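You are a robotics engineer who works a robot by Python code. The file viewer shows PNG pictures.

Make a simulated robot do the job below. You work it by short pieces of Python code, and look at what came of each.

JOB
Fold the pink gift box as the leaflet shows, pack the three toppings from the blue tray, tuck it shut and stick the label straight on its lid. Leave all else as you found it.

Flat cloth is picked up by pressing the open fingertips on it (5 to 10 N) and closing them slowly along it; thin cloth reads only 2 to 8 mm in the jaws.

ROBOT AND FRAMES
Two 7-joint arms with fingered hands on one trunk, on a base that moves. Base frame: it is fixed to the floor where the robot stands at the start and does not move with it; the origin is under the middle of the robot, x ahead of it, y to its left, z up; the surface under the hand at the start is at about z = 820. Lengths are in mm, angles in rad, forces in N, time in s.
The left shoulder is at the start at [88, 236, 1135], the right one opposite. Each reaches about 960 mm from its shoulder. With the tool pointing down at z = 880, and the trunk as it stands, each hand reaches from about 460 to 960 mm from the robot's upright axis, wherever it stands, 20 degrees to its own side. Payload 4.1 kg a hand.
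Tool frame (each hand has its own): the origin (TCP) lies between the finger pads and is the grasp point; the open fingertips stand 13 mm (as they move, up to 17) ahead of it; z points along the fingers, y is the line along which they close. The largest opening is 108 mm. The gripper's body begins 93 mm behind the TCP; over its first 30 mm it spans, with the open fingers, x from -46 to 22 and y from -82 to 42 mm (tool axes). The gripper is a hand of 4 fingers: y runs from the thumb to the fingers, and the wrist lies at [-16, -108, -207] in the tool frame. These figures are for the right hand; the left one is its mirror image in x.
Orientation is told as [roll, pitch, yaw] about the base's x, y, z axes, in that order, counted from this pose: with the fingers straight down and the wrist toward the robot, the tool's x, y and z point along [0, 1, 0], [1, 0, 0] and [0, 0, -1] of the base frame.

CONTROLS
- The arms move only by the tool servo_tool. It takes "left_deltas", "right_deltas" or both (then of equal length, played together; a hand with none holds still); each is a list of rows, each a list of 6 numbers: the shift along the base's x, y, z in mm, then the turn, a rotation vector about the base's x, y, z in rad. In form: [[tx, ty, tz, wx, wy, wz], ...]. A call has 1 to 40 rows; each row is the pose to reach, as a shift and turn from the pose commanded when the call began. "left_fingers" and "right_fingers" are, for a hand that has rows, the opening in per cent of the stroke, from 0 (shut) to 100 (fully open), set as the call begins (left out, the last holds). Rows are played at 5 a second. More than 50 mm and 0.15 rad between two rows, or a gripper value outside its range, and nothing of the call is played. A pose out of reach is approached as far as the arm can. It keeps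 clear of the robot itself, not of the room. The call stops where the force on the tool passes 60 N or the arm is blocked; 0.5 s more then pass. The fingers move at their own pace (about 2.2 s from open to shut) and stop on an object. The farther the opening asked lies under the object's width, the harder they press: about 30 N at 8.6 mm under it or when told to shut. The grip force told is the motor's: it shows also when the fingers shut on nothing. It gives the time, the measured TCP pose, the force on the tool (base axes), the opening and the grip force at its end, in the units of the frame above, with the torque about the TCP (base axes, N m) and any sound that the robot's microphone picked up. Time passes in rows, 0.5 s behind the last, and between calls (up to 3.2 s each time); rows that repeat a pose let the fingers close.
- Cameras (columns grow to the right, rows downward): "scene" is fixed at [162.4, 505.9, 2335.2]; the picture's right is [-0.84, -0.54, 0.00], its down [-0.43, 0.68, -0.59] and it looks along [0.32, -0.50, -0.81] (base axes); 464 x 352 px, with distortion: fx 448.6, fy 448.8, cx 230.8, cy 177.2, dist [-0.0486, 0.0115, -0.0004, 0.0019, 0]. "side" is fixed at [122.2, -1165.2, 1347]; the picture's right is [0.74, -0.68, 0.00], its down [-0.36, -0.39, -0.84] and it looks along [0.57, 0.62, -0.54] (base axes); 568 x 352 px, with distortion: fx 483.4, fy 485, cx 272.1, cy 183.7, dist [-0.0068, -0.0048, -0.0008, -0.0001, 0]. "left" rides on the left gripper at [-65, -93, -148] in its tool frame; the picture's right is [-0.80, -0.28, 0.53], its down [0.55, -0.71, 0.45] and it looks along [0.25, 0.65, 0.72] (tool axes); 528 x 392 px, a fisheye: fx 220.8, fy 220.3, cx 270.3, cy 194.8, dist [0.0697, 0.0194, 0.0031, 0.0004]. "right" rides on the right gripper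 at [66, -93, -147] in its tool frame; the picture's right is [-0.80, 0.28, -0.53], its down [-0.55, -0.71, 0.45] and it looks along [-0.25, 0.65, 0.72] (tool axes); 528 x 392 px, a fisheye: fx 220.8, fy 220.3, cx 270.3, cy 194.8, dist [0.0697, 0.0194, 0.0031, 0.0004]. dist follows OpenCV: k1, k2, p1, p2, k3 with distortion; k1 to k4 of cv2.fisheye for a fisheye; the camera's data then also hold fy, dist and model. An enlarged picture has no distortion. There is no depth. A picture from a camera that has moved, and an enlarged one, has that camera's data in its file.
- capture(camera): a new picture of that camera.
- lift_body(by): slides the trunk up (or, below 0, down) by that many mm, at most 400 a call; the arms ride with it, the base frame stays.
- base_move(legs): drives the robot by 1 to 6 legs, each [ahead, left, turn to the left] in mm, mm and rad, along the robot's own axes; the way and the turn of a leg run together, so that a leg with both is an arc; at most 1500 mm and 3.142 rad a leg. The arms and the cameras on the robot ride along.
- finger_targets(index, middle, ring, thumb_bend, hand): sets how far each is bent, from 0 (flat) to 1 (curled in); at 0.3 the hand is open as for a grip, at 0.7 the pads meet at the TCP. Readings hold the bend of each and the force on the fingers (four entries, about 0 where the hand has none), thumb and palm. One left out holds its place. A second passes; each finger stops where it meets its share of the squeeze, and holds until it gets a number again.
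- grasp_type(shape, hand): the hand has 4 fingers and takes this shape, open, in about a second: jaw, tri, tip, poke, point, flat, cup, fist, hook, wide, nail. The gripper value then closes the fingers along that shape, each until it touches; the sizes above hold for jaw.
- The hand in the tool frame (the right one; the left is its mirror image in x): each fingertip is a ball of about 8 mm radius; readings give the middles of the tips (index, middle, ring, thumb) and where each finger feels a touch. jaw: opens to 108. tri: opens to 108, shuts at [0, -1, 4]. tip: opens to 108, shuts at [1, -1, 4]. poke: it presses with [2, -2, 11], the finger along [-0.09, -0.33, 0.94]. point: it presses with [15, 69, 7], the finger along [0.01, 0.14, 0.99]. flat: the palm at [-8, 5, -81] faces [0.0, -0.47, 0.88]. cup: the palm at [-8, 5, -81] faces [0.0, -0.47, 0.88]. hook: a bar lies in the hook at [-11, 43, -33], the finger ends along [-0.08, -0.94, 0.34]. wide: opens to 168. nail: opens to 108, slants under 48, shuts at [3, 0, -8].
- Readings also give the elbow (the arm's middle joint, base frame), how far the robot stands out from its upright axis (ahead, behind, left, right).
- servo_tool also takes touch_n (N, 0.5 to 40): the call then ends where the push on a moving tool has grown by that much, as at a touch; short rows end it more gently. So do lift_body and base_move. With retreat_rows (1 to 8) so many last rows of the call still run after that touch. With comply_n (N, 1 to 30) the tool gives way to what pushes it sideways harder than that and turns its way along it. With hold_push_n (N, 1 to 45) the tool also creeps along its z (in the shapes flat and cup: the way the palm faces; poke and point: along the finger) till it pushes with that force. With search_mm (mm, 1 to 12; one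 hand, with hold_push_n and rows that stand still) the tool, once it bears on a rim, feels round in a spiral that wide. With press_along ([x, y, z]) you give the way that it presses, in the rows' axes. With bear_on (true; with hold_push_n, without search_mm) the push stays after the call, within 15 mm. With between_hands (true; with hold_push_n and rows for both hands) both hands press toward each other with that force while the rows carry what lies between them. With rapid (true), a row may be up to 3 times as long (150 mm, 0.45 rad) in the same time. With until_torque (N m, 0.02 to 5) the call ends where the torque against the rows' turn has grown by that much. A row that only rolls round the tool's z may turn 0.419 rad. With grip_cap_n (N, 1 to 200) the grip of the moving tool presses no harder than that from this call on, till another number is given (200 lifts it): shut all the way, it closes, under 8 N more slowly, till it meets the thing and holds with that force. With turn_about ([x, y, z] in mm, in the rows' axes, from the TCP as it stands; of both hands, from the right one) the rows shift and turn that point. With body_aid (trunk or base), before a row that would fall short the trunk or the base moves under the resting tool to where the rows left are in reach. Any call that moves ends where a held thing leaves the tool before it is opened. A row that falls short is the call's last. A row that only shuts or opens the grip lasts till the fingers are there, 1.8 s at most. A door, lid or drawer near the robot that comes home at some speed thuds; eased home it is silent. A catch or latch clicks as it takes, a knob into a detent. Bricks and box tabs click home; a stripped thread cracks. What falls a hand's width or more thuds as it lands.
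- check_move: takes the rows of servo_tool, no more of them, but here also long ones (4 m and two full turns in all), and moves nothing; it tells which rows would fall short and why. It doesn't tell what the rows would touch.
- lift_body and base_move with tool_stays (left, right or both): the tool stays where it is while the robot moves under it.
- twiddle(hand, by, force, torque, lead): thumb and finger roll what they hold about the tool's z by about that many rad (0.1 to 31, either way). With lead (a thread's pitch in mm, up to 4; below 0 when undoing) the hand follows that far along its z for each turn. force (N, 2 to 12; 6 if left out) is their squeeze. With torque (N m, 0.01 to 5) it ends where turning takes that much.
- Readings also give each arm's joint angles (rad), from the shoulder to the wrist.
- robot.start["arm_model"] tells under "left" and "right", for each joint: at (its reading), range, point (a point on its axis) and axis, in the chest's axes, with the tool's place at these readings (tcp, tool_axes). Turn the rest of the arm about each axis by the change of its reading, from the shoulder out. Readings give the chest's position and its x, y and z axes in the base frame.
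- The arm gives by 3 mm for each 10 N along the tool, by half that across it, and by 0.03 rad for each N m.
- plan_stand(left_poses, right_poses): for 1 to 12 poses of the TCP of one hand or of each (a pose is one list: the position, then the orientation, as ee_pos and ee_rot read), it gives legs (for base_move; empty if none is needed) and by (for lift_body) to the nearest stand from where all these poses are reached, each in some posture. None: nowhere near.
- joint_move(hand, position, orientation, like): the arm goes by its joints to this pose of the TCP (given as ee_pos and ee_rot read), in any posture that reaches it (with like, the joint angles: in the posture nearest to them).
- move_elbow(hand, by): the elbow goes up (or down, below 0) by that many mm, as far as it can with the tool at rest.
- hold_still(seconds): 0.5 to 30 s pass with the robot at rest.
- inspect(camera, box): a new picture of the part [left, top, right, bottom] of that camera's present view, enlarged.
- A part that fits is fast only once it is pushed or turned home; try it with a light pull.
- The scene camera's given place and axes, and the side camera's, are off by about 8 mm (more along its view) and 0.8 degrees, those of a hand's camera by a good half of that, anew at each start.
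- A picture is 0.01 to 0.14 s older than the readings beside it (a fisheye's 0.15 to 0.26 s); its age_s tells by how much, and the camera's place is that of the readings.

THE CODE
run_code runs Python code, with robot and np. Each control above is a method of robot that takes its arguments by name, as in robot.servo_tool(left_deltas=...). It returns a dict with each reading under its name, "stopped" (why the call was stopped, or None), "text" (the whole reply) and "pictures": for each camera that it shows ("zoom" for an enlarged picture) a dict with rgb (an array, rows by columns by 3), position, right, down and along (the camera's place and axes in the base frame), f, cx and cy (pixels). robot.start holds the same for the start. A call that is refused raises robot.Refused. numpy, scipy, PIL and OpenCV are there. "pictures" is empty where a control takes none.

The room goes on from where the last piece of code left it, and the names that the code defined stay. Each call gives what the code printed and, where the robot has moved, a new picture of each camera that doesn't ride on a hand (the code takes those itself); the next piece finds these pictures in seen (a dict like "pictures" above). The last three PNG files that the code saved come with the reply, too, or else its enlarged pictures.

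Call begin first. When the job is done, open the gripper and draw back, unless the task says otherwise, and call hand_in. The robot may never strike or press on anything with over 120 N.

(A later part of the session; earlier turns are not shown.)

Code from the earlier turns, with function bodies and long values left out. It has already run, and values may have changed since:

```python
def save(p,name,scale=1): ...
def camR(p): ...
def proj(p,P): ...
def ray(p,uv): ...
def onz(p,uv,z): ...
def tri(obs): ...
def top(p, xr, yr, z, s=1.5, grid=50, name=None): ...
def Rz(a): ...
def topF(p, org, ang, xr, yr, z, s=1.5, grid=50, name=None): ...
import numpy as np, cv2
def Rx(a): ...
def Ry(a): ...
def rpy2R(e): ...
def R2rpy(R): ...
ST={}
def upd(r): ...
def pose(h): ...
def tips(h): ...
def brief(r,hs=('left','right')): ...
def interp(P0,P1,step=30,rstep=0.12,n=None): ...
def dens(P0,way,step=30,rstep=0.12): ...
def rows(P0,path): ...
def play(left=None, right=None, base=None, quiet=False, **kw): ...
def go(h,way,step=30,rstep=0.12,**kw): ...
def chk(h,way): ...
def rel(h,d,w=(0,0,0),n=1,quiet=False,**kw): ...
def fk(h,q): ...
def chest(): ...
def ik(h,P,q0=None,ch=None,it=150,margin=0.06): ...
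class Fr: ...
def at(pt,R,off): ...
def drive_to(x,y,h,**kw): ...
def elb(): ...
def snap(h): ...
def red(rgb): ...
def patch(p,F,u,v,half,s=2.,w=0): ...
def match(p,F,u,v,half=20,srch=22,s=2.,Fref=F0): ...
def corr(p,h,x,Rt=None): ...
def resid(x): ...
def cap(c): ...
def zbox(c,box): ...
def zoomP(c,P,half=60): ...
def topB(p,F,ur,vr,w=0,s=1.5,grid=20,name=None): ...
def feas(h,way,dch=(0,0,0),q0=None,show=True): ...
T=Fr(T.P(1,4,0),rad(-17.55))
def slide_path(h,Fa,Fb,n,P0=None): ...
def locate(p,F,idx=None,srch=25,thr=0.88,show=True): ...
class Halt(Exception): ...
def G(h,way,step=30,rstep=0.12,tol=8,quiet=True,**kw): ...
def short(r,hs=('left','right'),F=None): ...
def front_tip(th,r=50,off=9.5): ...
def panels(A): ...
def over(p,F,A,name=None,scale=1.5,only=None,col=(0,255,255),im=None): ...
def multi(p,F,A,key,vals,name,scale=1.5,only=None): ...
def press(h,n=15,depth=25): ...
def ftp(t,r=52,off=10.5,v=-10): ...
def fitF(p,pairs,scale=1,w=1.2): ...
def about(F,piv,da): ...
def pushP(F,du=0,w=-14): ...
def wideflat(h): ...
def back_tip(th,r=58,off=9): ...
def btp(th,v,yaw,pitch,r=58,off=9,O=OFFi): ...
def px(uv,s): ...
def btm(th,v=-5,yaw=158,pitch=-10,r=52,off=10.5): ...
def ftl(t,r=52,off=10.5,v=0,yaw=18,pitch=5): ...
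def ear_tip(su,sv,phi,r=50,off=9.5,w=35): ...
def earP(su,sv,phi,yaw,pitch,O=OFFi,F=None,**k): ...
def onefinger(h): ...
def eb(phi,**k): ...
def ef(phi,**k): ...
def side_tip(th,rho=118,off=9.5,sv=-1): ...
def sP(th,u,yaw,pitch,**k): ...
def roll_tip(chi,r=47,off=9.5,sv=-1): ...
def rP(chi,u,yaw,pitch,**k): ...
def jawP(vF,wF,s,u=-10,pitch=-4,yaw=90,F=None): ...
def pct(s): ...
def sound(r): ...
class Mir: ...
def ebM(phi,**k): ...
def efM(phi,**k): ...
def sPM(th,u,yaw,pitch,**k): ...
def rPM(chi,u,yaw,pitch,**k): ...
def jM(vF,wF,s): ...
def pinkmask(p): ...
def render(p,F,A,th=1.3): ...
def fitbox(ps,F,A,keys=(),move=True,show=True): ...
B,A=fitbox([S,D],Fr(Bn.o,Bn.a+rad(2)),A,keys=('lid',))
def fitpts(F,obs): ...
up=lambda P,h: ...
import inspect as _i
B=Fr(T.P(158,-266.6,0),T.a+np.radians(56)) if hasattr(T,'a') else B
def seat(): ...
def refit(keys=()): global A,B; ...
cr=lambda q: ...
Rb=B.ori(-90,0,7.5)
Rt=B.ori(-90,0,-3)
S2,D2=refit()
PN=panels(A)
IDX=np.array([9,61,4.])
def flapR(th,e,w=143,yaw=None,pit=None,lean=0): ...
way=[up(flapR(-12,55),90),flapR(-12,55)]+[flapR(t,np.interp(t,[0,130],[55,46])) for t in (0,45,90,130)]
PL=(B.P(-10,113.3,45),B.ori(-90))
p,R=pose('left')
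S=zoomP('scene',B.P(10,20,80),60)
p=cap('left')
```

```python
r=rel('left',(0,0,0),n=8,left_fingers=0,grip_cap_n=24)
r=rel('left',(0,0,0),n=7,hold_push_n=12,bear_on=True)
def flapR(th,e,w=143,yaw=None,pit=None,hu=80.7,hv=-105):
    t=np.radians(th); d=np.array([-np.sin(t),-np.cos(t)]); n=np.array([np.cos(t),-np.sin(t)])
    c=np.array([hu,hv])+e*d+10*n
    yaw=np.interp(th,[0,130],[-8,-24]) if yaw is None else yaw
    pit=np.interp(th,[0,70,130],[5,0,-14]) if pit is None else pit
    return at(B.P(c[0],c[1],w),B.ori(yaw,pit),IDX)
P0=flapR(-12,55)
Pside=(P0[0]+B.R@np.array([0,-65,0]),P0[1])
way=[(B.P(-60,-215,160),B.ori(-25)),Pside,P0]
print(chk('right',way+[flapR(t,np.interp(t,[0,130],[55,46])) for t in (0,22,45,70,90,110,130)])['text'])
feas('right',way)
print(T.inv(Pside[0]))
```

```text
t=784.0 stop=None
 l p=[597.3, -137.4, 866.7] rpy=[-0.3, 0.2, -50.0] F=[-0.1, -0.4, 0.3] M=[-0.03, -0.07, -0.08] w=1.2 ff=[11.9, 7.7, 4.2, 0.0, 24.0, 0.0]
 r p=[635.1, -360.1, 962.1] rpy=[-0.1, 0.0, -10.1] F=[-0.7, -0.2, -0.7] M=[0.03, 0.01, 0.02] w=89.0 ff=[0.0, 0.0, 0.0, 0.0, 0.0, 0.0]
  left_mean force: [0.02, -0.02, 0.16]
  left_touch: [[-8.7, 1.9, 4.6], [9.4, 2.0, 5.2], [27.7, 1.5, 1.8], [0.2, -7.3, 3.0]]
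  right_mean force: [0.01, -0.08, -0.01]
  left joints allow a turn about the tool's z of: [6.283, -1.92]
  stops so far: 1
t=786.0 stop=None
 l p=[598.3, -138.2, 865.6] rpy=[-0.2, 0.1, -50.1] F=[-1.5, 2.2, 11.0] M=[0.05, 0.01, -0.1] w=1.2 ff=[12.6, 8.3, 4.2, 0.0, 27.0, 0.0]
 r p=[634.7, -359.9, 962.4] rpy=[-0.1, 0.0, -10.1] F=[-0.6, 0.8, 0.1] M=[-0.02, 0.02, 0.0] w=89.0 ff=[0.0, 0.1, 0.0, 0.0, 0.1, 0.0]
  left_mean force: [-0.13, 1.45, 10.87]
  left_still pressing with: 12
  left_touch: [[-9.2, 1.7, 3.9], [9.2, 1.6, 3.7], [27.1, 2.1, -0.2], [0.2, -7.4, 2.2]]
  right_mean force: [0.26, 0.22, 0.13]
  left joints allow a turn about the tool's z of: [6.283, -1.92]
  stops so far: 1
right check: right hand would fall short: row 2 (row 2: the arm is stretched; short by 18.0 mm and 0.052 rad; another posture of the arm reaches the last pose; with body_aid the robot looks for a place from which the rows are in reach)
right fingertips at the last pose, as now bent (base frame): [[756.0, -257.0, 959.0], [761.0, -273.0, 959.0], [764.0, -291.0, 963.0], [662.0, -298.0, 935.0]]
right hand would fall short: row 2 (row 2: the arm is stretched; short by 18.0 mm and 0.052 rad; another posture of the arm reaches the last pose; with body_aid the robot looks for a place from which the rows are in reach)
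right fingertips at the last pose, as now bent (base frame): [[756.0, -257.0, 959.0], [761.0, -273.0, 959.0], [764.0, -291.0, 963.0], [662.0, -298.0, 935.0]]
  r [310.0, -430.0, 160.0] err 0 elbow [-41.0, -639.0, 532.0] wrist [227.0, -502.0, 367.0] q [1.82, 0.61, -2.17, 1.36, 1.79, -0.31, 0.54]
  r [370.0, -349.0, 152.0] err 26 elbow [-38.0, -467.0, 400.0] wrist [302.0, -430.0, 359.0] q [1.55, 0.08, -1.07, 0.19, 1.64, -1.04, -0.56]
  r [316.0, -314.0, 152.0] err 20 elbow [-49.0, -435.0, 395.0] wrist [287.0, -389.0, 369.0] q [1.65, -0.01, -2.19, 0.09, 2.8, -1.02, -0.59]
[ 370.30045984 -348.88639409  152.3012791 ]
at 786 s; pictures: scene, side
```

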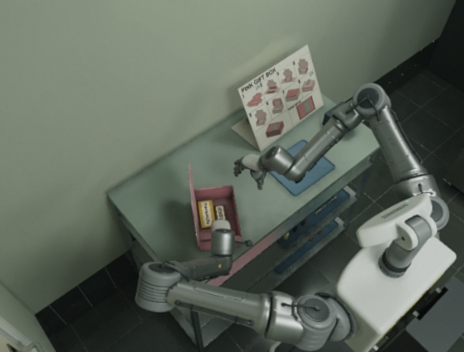

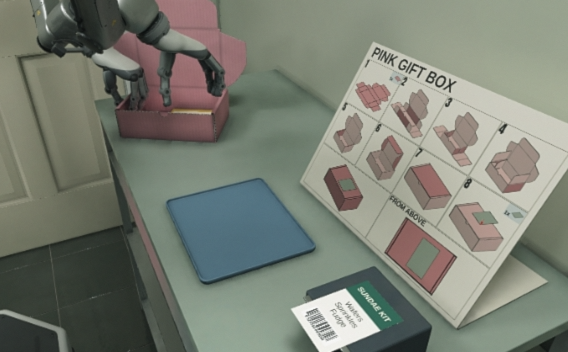

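```python
print(T.inv(np.array([0,0,820.])), ST['robot x, y, heading'], ST['stands out'])
dch=T.R@np.array([60,0,0])
feas('right',way+[flapR(t,np.interp(t,[0,130],[55,46])) for t in (0,45,90,130)],dch=dch)
feas('left',[pose('left')],dch=dch)
r=rel('left',(0,0,1.0),n=1,quiet=True)
r=robot.base_move(legs=[[60,0,0]],tool_stays='both'); upd(r); print(r['stopped'],r['robot x, y, heading']); brief(r)
print(B.inv(pose('left')[0]))
```

```text
[-553.08920842 -264.61974188    0.        ] [29.8, -90.3, -0.31] [738.0, 289.0, 549.0, 458.0]
  r [310.0, -430.0, 160.0] err 0 elbow [4.0, -693.0, 545.0] wrist [227.0, -502.0, 367.0] q [1.84, 0.72, -2.17, 1.62, 1.19, -0.32, 1.12]
  r [370.0, -349.0, 152.0] err 1 elbow [35.0, -589.0, 459.0] wrist [324.0, -428.0, 368.0] q [1.66, 0.4, -1.75, 0.95, 2.01, -0.71, -0.09]
  r [316.0, -314.0, 152.0] err 0 elbow [28.0, -594.0, 507.0] wrist [269.0, -393.0, 368.0] q [1.79, 0.44, -1.94, 1.28, 1.91, -0.51, 0.23]
  r [312.0, -325.0, 152.0] err 1 elbow [26.0, -604.0, 512.0] wrist [266.0, -404.0, 368.0] q [1.8, 0.47, -1.95, 1.32, 1.9, -0.5, 0.24]
  r [276.0, -349.0, 149.0] err 1 elbow [11.0, -617.0, 565.0] wrist [214.0, -431.0, 359.0] q [1.94, 0.53, -2.28, 1.61, 1.31, -0.17, 1.04]
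  r [233.0, -344.0, 142.0] err 1 elbow [12.0, -708.0, 495.0] wrist [145.0, -434.0, 340.0] q [1.68, 0.72, -1.96, 1.82, 0.68, -0.52, 1.45]
  r [207.0, -316.0, 132.0] err 0 elbow [13.0, -724.0, 428.0] wrist [86.0, -415.0, 307.0] q [1.49, 0.71, -1.81, 1.92, 0.31, -0.78, 1.68]
  l [59.0, -216.0, 46.0] err 0 elbow [-67.0, 134.0, 441.0] wrist [-23.0, -143.0, 253.0] q [1.42, 1.09, -2.13, 2.29, 0.1, -0.75, 1.73]
None [87.6, -109.2, -0.308]
t=789.1 stop=None
 l p=[598.0, -137.9, 865.5] rpy=[-0.2, 0.1, -50.1] F=[0.5, 0.3, 9.2] M=[0.03, 0.02, -0.08] w=1.6 ff=[14.1, 7.5, 4.1, 0.0, 24.7, 0.1]
 r p=[633.2, -359.6, 960.9] rpy=[-0.1, 0.0, -10.1] F=[0.2, 0.5, 0.6] M=[0.06, 0.0, -0.01] w=89.0 ff=[0.1, 0.1, 0.1, 0.0, 0.1, 0.1]
  left_touch: [[-9.2, 2.5, 3.7], [10.6, 1.8, 4.9], [27.4, 2.0, 0.1], [-0.1, -7.3, 3.0]]
  stops so far: 1
[-14.95892655 112.03015766  45.5       ]
at 789 s; pictures: scene, side
```

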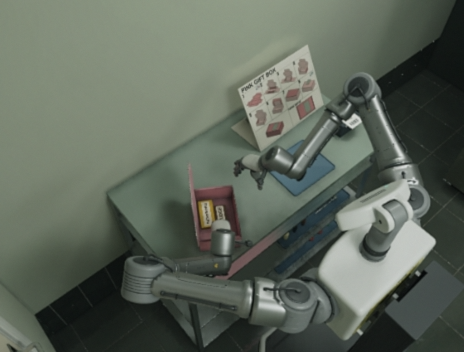

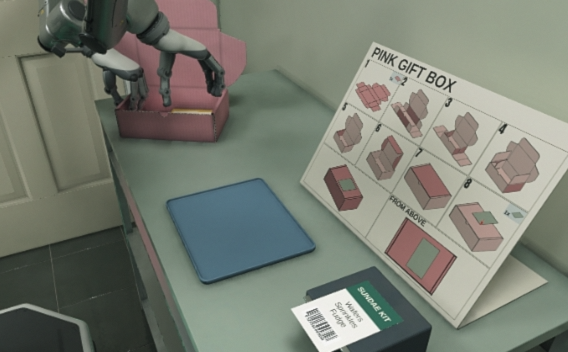

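```python
r=rel('left',(0,0,0),n=6,hold_push_n=13,bear_on=True,quiet=True); short(r)
P0=flapR(-11,55)
Pside=(P0[0]+B.R@np.array([0,-40,0]),P0[1])
G('right',[(B.P(-60,-210,160),B.ori(-25)),Pside],step=25,right_fingers=100)
G('right',[P0],step=10,touch_n=2)
print([B.inv(t).round(1) for t in tips('right')])
S=zoomP('scene',B.P(50,-90,120),45); over(S,B,A,'s.png',1.5)
D=zoomP('side',B.P(50,-110,140),80); save(D,'d.png',1.5)
p=cap('right'); over(p,B,A,'r.png',2)
```

```text
l F=[0.2, 1.8, 13.0] ff=[13.3, 7.4, 3.7, 0.0, 25.3, 0.1] | r F=[0.3, 0.2, 0.3] ff=[0.0, 0.0, 0.0, 0.1, 0.0, 0.1] 
[array([  99.3, -155.9,  144.3]), array([  97.6, -172.7,  144.8]), array([  95.8, -190.4,  148.3]), array([ -23.4, -153.8,  157.7])]
at 796 s; pictures: scene, side, s.png, d.png, r.png
```

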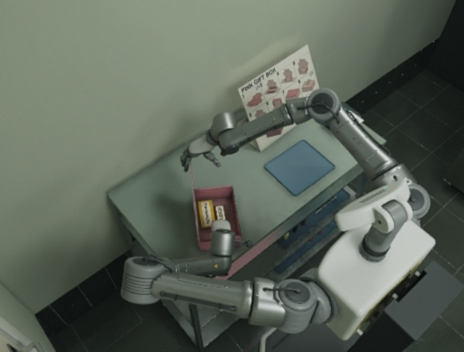

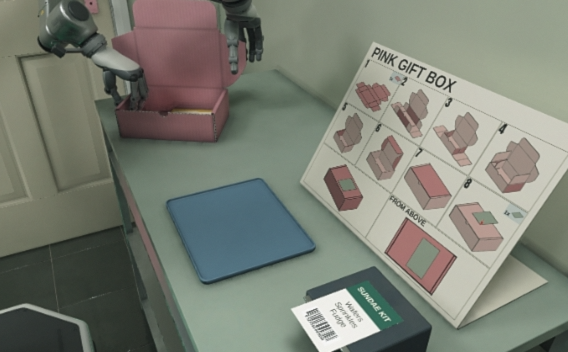

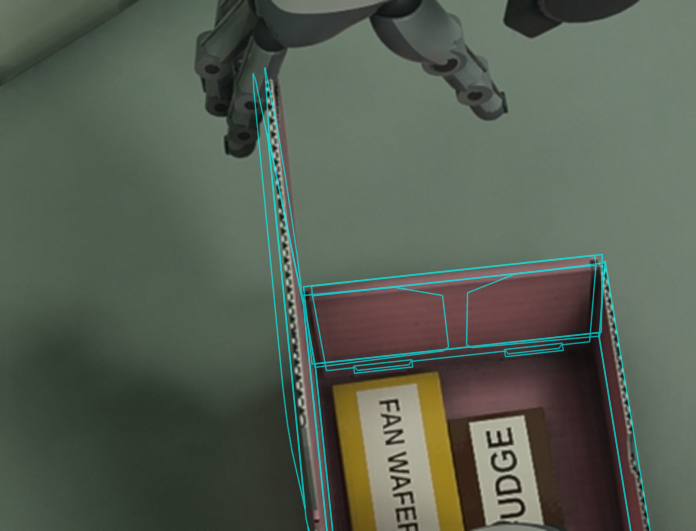

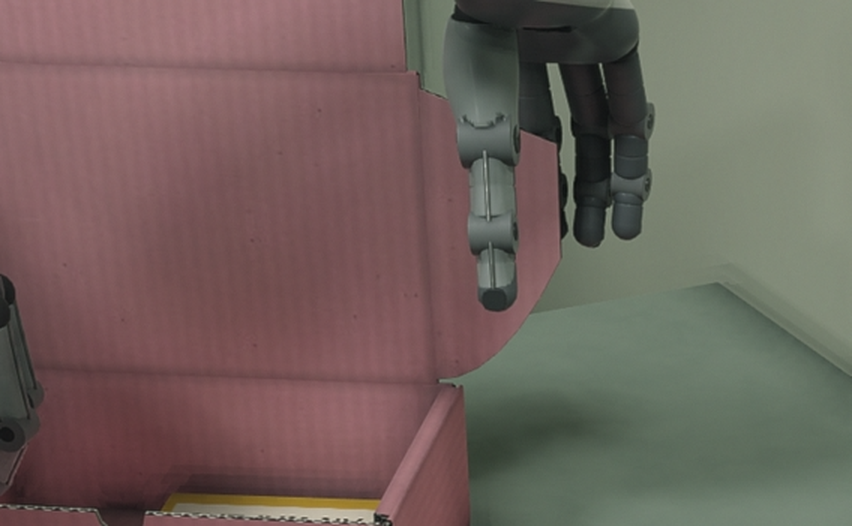

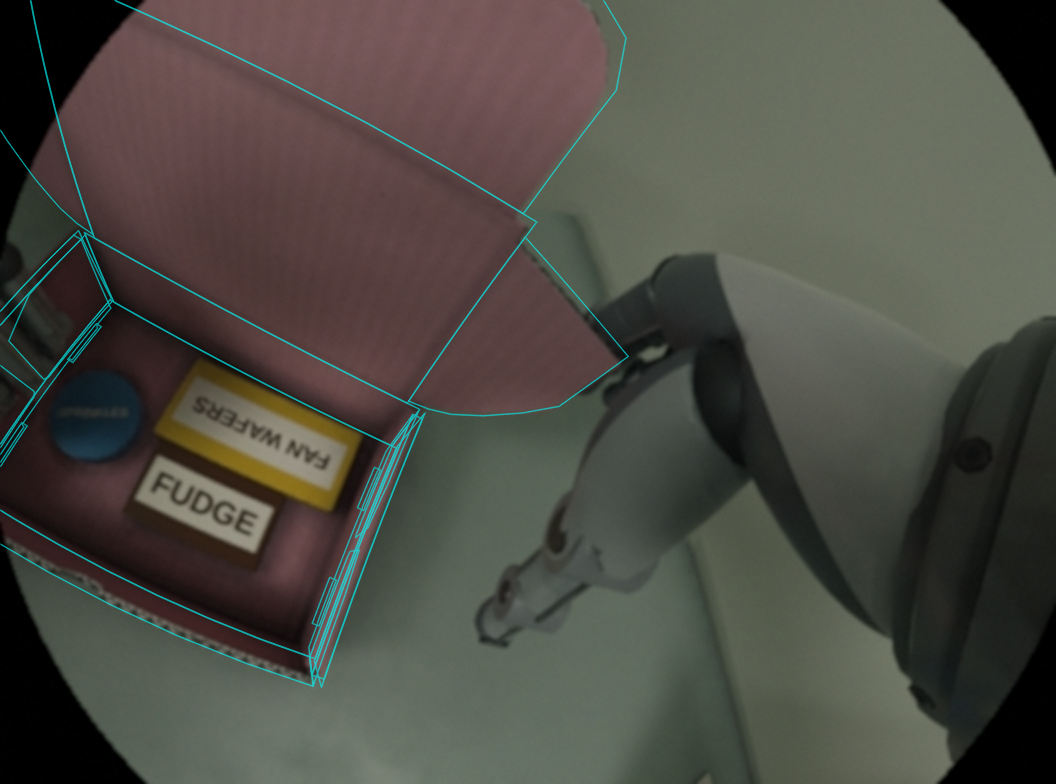

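```python
ef=lambda t:np.interp(t,[0,130],[54,46])
G('right',[flapR(t,ef(t),hu=78.5) for t in range(0,71,10)],step=8,touch_n=7,quiet=False)
S=zoomP('scene',B.P(50,-90,120),45); save(S,'s.png',1.5)
D=zoomP('side',B.P(50,-110,140),80); save(D,'d.png',1.5)
p=cap('right'); A2=dict(A,fr=70,lid=1); over(p,B,A2,'r.png',2,only=['lid','fr','tuck'])
```

```text
t=799.9 stop=None
 l p=[597.2, -136.8, 864.6] rpy=[-0.3, -0.1, -50.5] F=[-3.1, -0.6, 12.3] M=[0.02, 0.0, -0.17] w=2.6 ff=[11.5, 8.2, 4.3, 0.0, 25.3, 0.0]
 r p=[742.3, -327.3, 968.0] rpy=[-0.2, -0.3, 22.7] F=[3.9, -1.4, 0.0] M=[0.0, -0.04, -0.2] w=103.3 ff=[4.2, 0.0, 0.1, 0.0, 0.0, 0.1]
  left_still pressing with: 13
  left_touch: [[-8.8, 0.7, 4.2], [10.0, 2.2, 4.7], [27.1, 3.2, -0.2], [-0.9, -8.0, 3.1]]
  right_touch: [[9.2, 49.3, 6.9], None, None, None]
  right joints allow a turn about the tool's z of: [2.967, -0.175]
  stops so far: 1
at 800 s; pictures: scene, side, s.png, d.png, r.png
```

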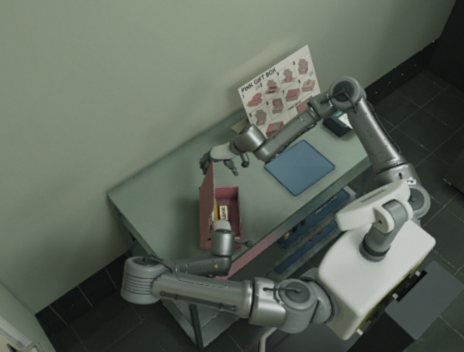

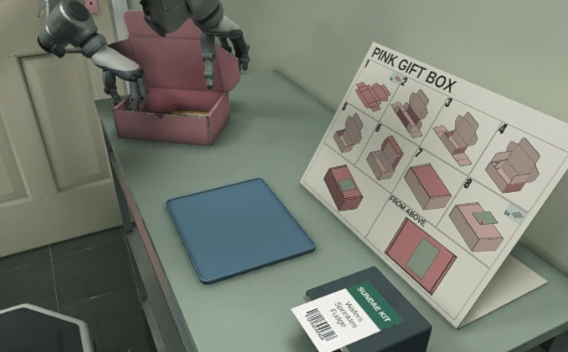

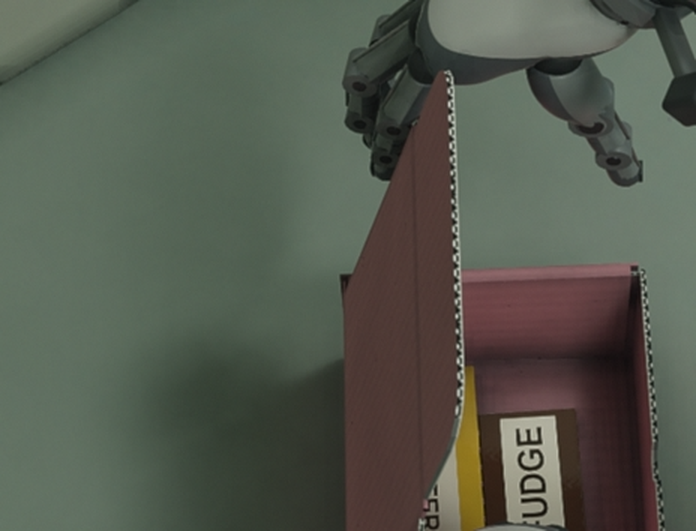

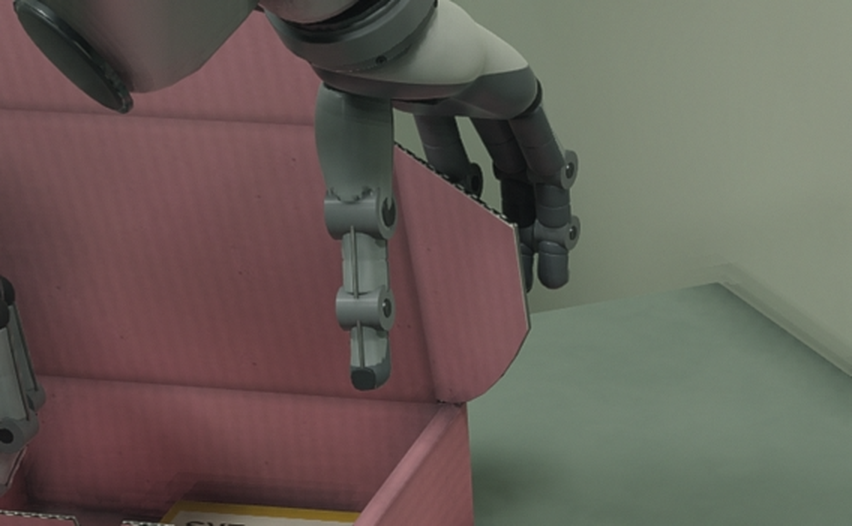

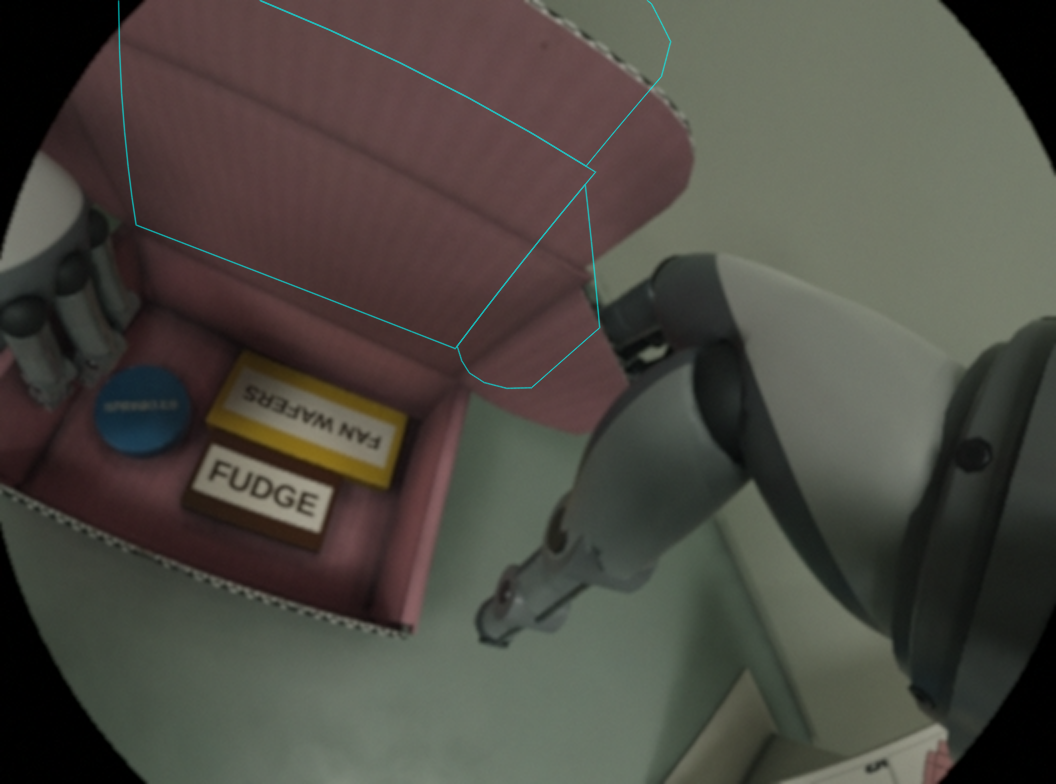

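```python
p,R=pose('right')
G('right',[(p+B.R@np.array([25,-12,0]),R),(p+B.R@np.array([50,-40,0]),R)],step=10,quiet=False)
S=zoomP('scene',B.P(20,0,100),65); D=zoomP('side',B.P(0,0,110),135)
Bn,An=fitbox([S,D],B,dict(A,lid=6,fr=12),keys=('lid','fr'))
print(An)
over(S,Bn,An,'s.png',1.5); over(D,Bn,An,'d.png',1.5)
p=cap('right'); over(p,Bn,An,'r.png',2,only=['lid','fr','tuck','f'])
```

```text
t=802.7 stop=None
 l p=[597.0, -137.1, 864.2] rpy=[-0.2, -0.2, -50.5] F=[-1.7, -0.5, 13.2] M=[0.05, 0.01, -0.19] w=3.3 ff=[11.3, 7.4, 4.4, 0.0, 24.0, 0.0]
 r p=[803.9, -324.4, 966.1] rpy=[-0.1, -0.1, 23.1] F=[-0.6, -0.3, -0.2] M=[0.0, -0.01, -0.06] w=105.0 ff=[0.0, 0.0, 0.1, 0.1, 0.0, 0.1]
  left_still pressing with: 13
  left_touch: [[-6.4, 0.9, 2.9], [9.2, 1.8, 4.7], [27.0, 3.6, 0.4], [-0.9, -7.7, 3.0]]
  right joints allow a turn about the tool's z of: [2.094, 0.0]
  stops so far: 1
T [ 156.8 -269.7    0. ] ang 51.9 {'lid': np.float64(8.6), 'fr': np.float64(11.6)}
{'f': 88, 'b': 88, 'lid': np.float64(8.637913952844142), 'ebr': 90, 'efr': 90, 'sr': 90, 'tr': 90, 'ir': 90, 'ebl': 90, 'efl': 90, 'sl': 90, 'tl': 90, 'il': 90, 'fr': np.float64(11.562360347806482)}
at 803 s; pictures: scene, side, s.png, d.png, r.png
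```

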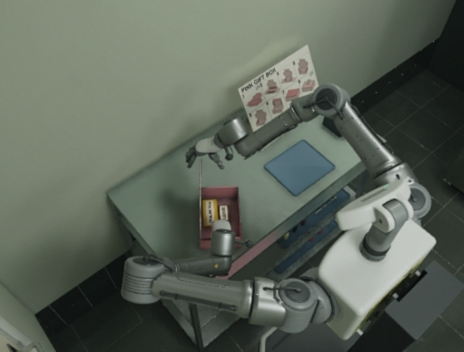

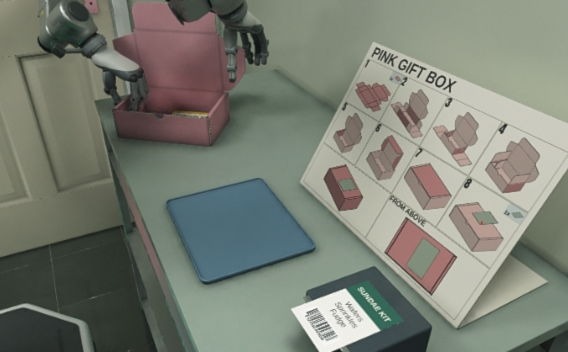

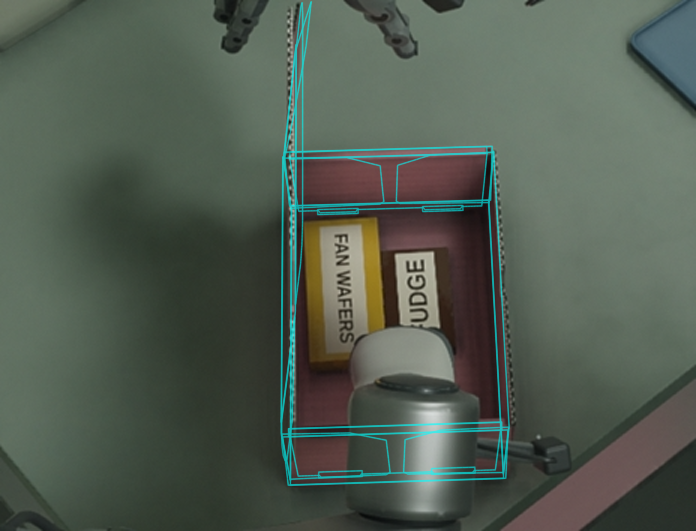

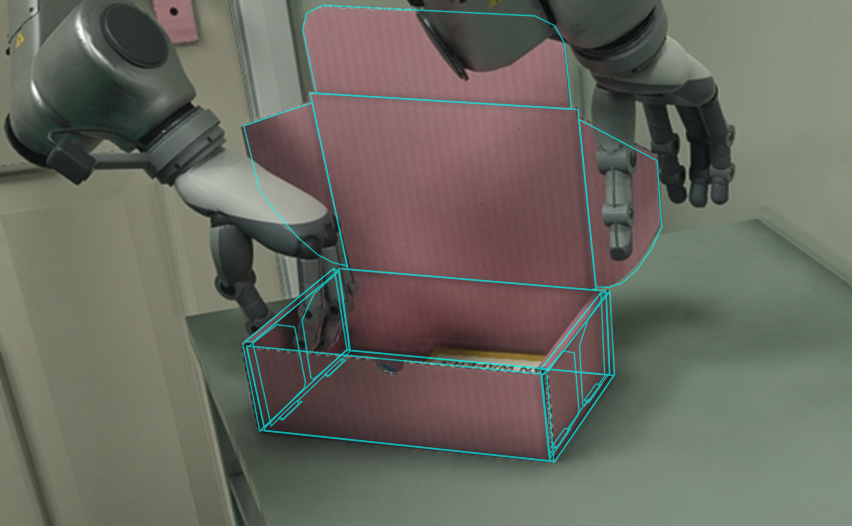

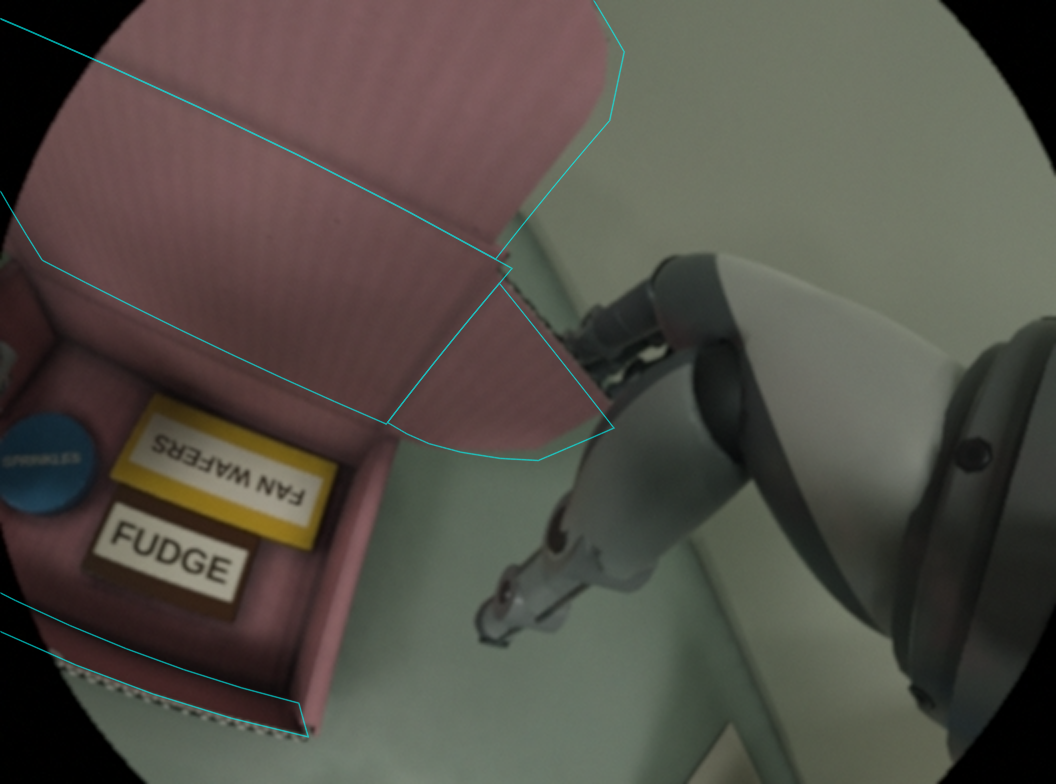

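```python
B,A=Bn,dict(An,fr=9,lid=8.6)
r=rel('left',(0,0,0),n=7,hold_push_n=21,bear_on=True,quiet=True); short(r)
IDX=np.array(ST['right_fingertips'][0]); print(IDX)
def flap_pt(side,lam,th,l,e,off=10):
    a_=np.radians(lam-2); t=np.radians(th); a=np.array([-np.sin(a_),0,np.cos(a_)]); m=np.array([-np.cos(a_),0,-np.sin(a_)]); o=np.array([0,side,0.])
    d=np.cos(t)*o+np.sin(t)*m; n=-np.cos(t)*m+np.sin(t)*o
    return np.array([77,105.*side,71.5])+l*a+e*d+off*n
lamf=lambda t:np.interp(t,[9,25,45,70,90,110,130],[9,19,18,13,9,4,-1])
def fR(th,lam=None,e=None,l=60):
    lam=lamf(th) if lam is None else lam; e=np.interp(th,[10,130],[53,47]) if e is None else e
    c=flap_pt(-1,lam,th,l,e)
    return at(B.P(*c),B.ori(np.interp(th,[0,130],[-8,-24]),np.interp(th,[0,70,130],[0,-2,-14]),7),IDX)
G('right',[fR(-3,9,62),fR(-2,9,54)],step=10,touch_n=2)
G('right',[fR(t) for t in (9,17,25,35,45,55)],step=6,touch_n=7,quiet=False)
def lookflap(side=-1):
    S=zoomP('scene',B.P(50,90*side,120),42); D=zoomP('side',B.P(40,100*side,140),85); p=cap('right' if side<0 else 'left')
    return S,D,p
S,D,p=lookflap(); A2=dict(A,fr=55,lid=lamf(55)); on=['lid','fr','f','sr']
over(S,B,A2,'s.png',1.5,only=on); over(D,B,A2,'d.png',1.5,only=on); over(p,B,A2,'r.png',2,only=on)
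print(B.R.T@np.array(ST['right_contact_force']))
```

```text
l F=[0.8, 2.4, 21.3] ff=[11.7, 9.7, 3.4, 0.0, 27.6, 0.1] | r F=[0.1, 0.5, -0.5] ff=[0.0, 0.0, 0.0, 0.0, 0.1, 0.1] 
[ 8.3 62.3  3.8]
t=810.7 stop=None
 l p=[597.9, -138.0, 863.1] rpy=[-0.2, -0.2, -50.5] F=[-2.4, 2.0, 19.7] M=[0.1, -0.03, -0.1] w=4.3 ff=[12.0, 9.8, 3.4, 0.0, 27.6, 0.0]
 r p=[722.2, -350.6, 941.9] rpy=[7.0, -1.7, 19.3] F=[2.2, 0.1, 1.3] M=[0.03, 0.1, -0.03] w=105.0 ff=[2.2, 0.0, 0.0, 0.1, 0.0, 0.0]
  left_still pressing with: 21
  left_touch: [[-5.1, 1.8, 3.4], [8.7, 1.8, 4.0], [26.9, 4.2, -0.4], [-0.8, -8.2, 3.4]]
  right_touch: [[14.2, 36.2, -51.3], None, None, None]
  right joints allow a turn about the tool's z of: [2.618, -0.175]
  stops so far: 1
[ 1.8733074  -1.15789437  1.3       ]
at 811 s; pictures: scene, side, s.png, d.png, r.png
```

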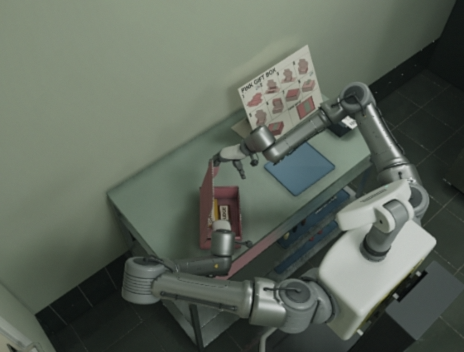

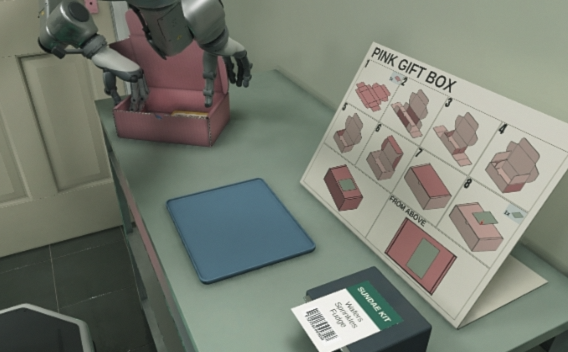

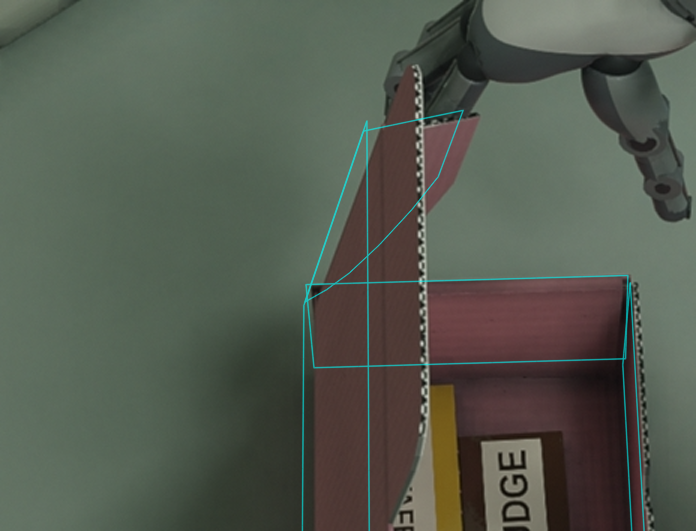

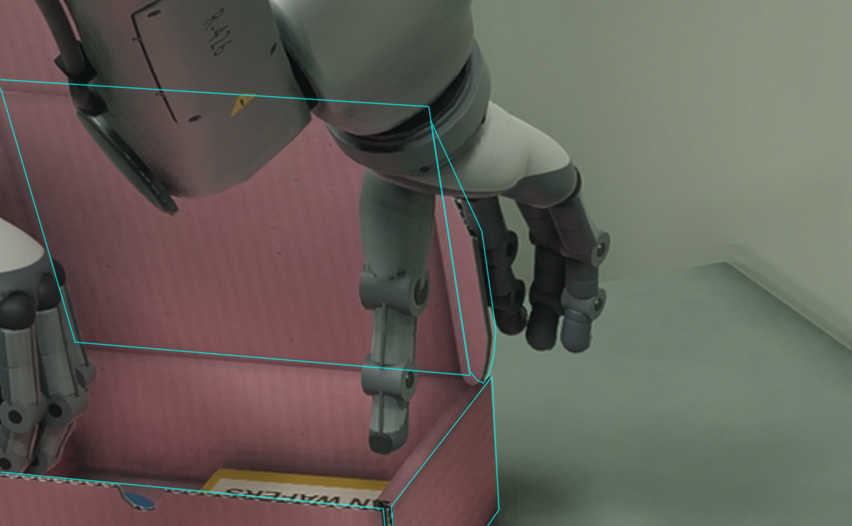

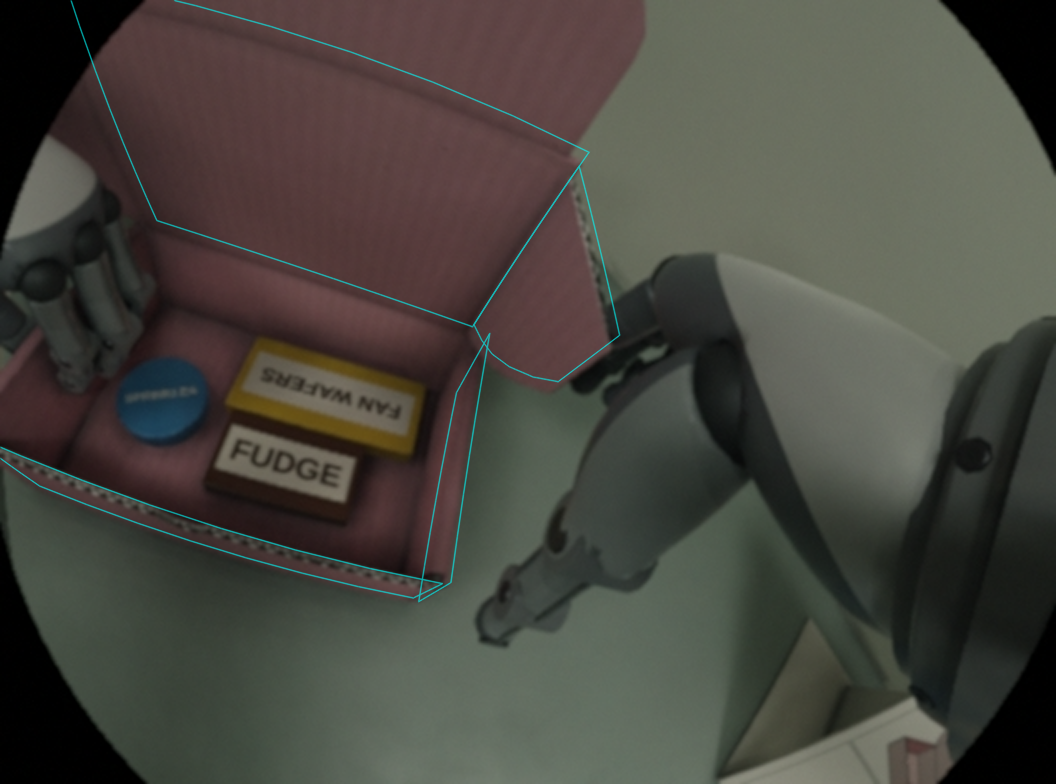

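```python
G('right',[fR(t) for t in (62,70,80,90,100)],step=6,touch_n=5,quiet=False)
S,D,p=lookflap(); A2=dict(A,fr=100,lid=lamf(100)); on=['lid','fr','f','sr']
over(S,B,A2,'s.png',1.5,only=on); over(D,B,A2,'d.png',1.5,only=on); over(p,B,A2,'r.png',2,only=on)
print(B.R.T@np.array(ST['right_contact_force']))
```

```text
t=813.2 stop=None
 l p=[597.9, -138.1, 862.9] rpy=[-0.2, -0.2, -50.5] F=[-1.8, 2.8, 20.6] M=[0.13, 0.03, -0.1] w=4.3 ff=[11.9, 9.6, 3.2, 0.0, 27.7, 0.0]
 r p=[696.0, -313.9, 942.2] rpy=[7.4, -7.8, 14.2] F=[1.7, -0.5, 0.0] M=[0.07, 0.03, -0.1] w=105.0 ff=[1.5, 0.0, 0.0, 0.1, 0.0, 0.0]
  left_still pressing with: 21
  left_touch: [[-6.4, 1.1, 3.0], [9.0, 1.8, 4.1], [26.4, 4.9, -0.1], [-0.5, -7.8, 2.7]]
  right_touch: [[18.3, 44.1, -43.6], None, None, None]
  right joints allow a turn about the tool's z of: [2.094, -6.283]
  stops so far: 1
[ 1.12205742 -1.37149085  0.        ]
at 813 s; pictures: scene, side, s.png, d.png, r.png
```

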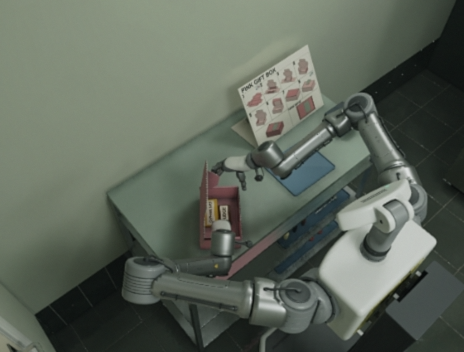

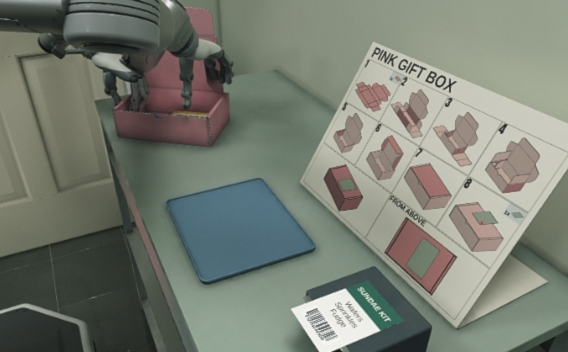

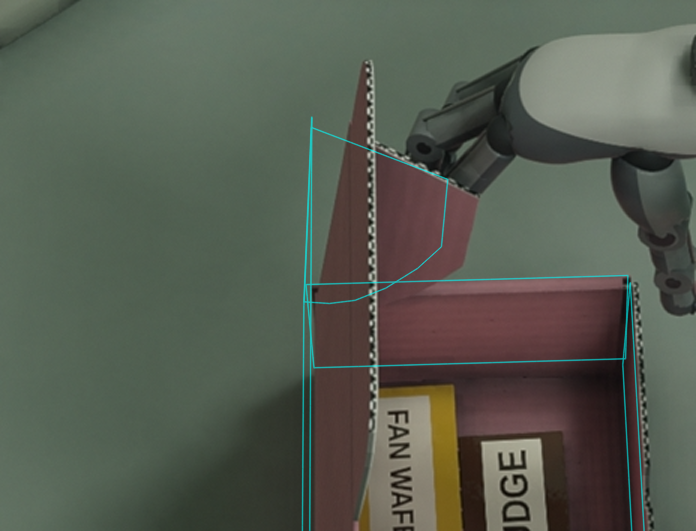

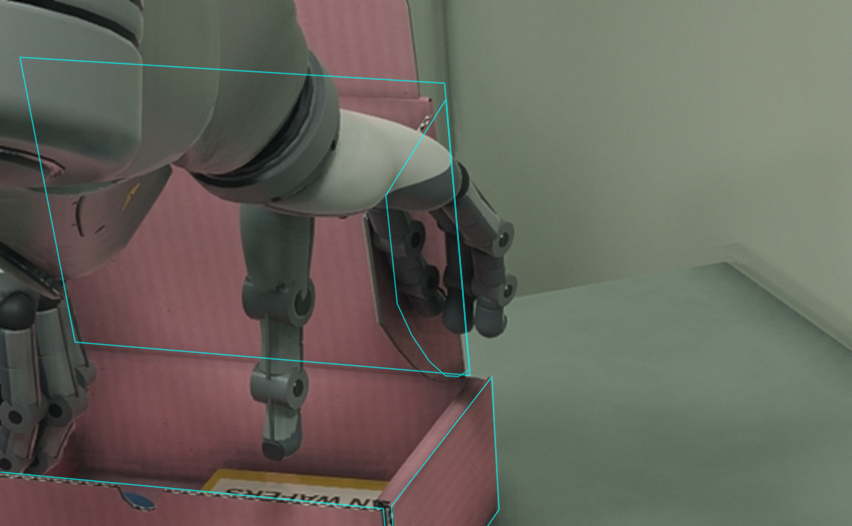

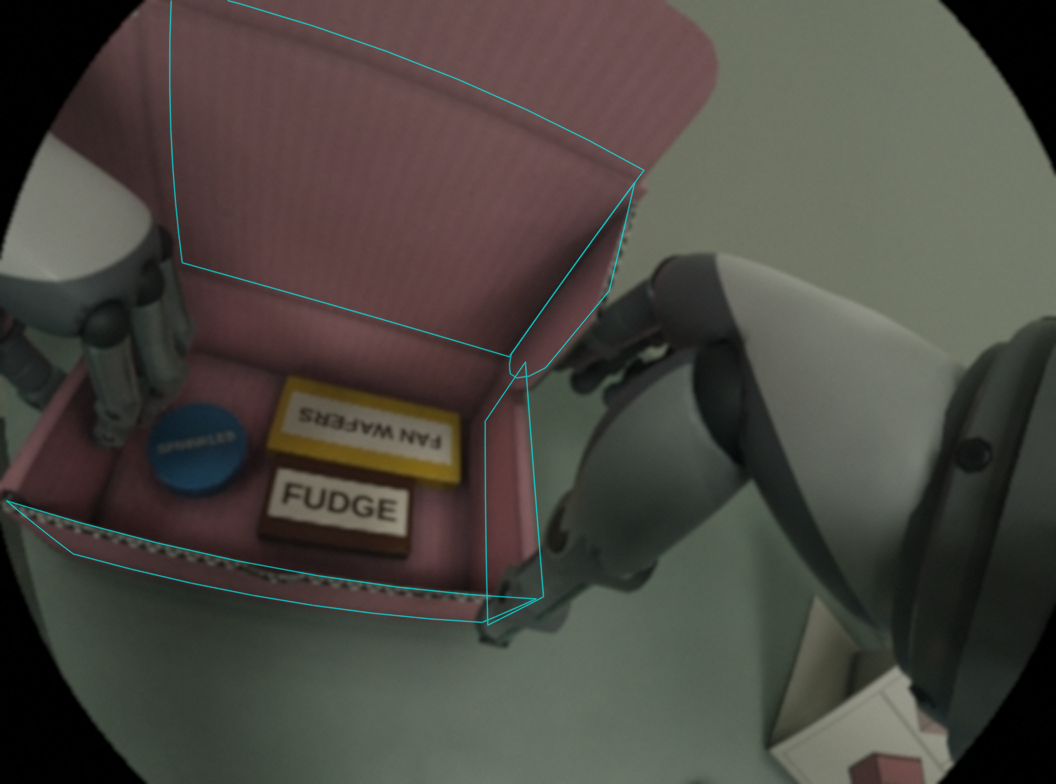

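```python
def flapang(Pc,side=-1,l=117,e=62):
    q=B.inv(Pc); from scipy.optimize import least_squares
    s=least_squares(lambda x:flap_pt(side,x[0],x[1],l,e,0)-q,[10,95]); return s.x.round(1),s.fun.round(1)
for a_,b_,l in (((478,197),(366,217),117),((463,266),(379,323),65)):
    X,res=tri([(S,px(a_,1.5)),(D,px(b_,1.5))]); print(B.inv(X).round(1),np.round(res,1),flapang(X,-1,l))
G('right',[fR(110,8,47),fR(118,6,47),fR(125,4,47)],step=6,touch_n=5,quiet=False)
S,D,p=lookflap(); A2=dict(A,fr=125,lid=4); on=['lid','fr','f','sr']
over(S,B,A2,'s.png',1.5,only=on); over(D,B,A2,'d.png',1.5,only=on); over(p,B,A2,'r.png',2,only=on)
print(B.R.T@np.array(ST['right_contact_force']))
```

```text
[ -6.3 -88.9 177. ] [0.4 0.4] (array([ 13.2, 104.7]), array([ 1.8, -0.4, -2.3]))
[  1.5 -88.1 124.9] [0.4 0.4] (array([ 14.1, 105.1]), array([ 3.4, -0.8, -2.4]))
t=815.0 stop=None
 l p=[597.9, -138.1, 862.8] rpy=[-0.2, -0.2, -50.5] F=[-0.7, 3.3, 21.1] M=[0.07, 0.07, -0.17] w=4.3 ff=[11.9, 9.5, 3.1, 0.1, 27.9, 0.0]
 r p=[690.0, -296.2, 937.0] rpy=[6.8, -13.5, 10.7] F=[1.5, -2.1, 0.3] M=[0.05, -0.01, -0.16] w=105.0 ff=[2.1, 0.0, 0.1, 0.0, 0.1, 0.0]
  left_still pressing with: 21
  left_touch: [[-5.2, 1.0, 2.5], [9.0, 2.2, 4.0], [27.0, 4.2, 0.2], [-1.1, -8.0, 2.5]]
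  right_touch: [[13.8, 63.2, 3.0], None, None, None]
  right joints allow a turn about the tool's z of: [1.92, -5.061]
  stops so far: 1
[ 0.05471417 -2.58011751  0.3       ]
at 815 s; pictures: scene, side, s.png, d.png, r.png
```

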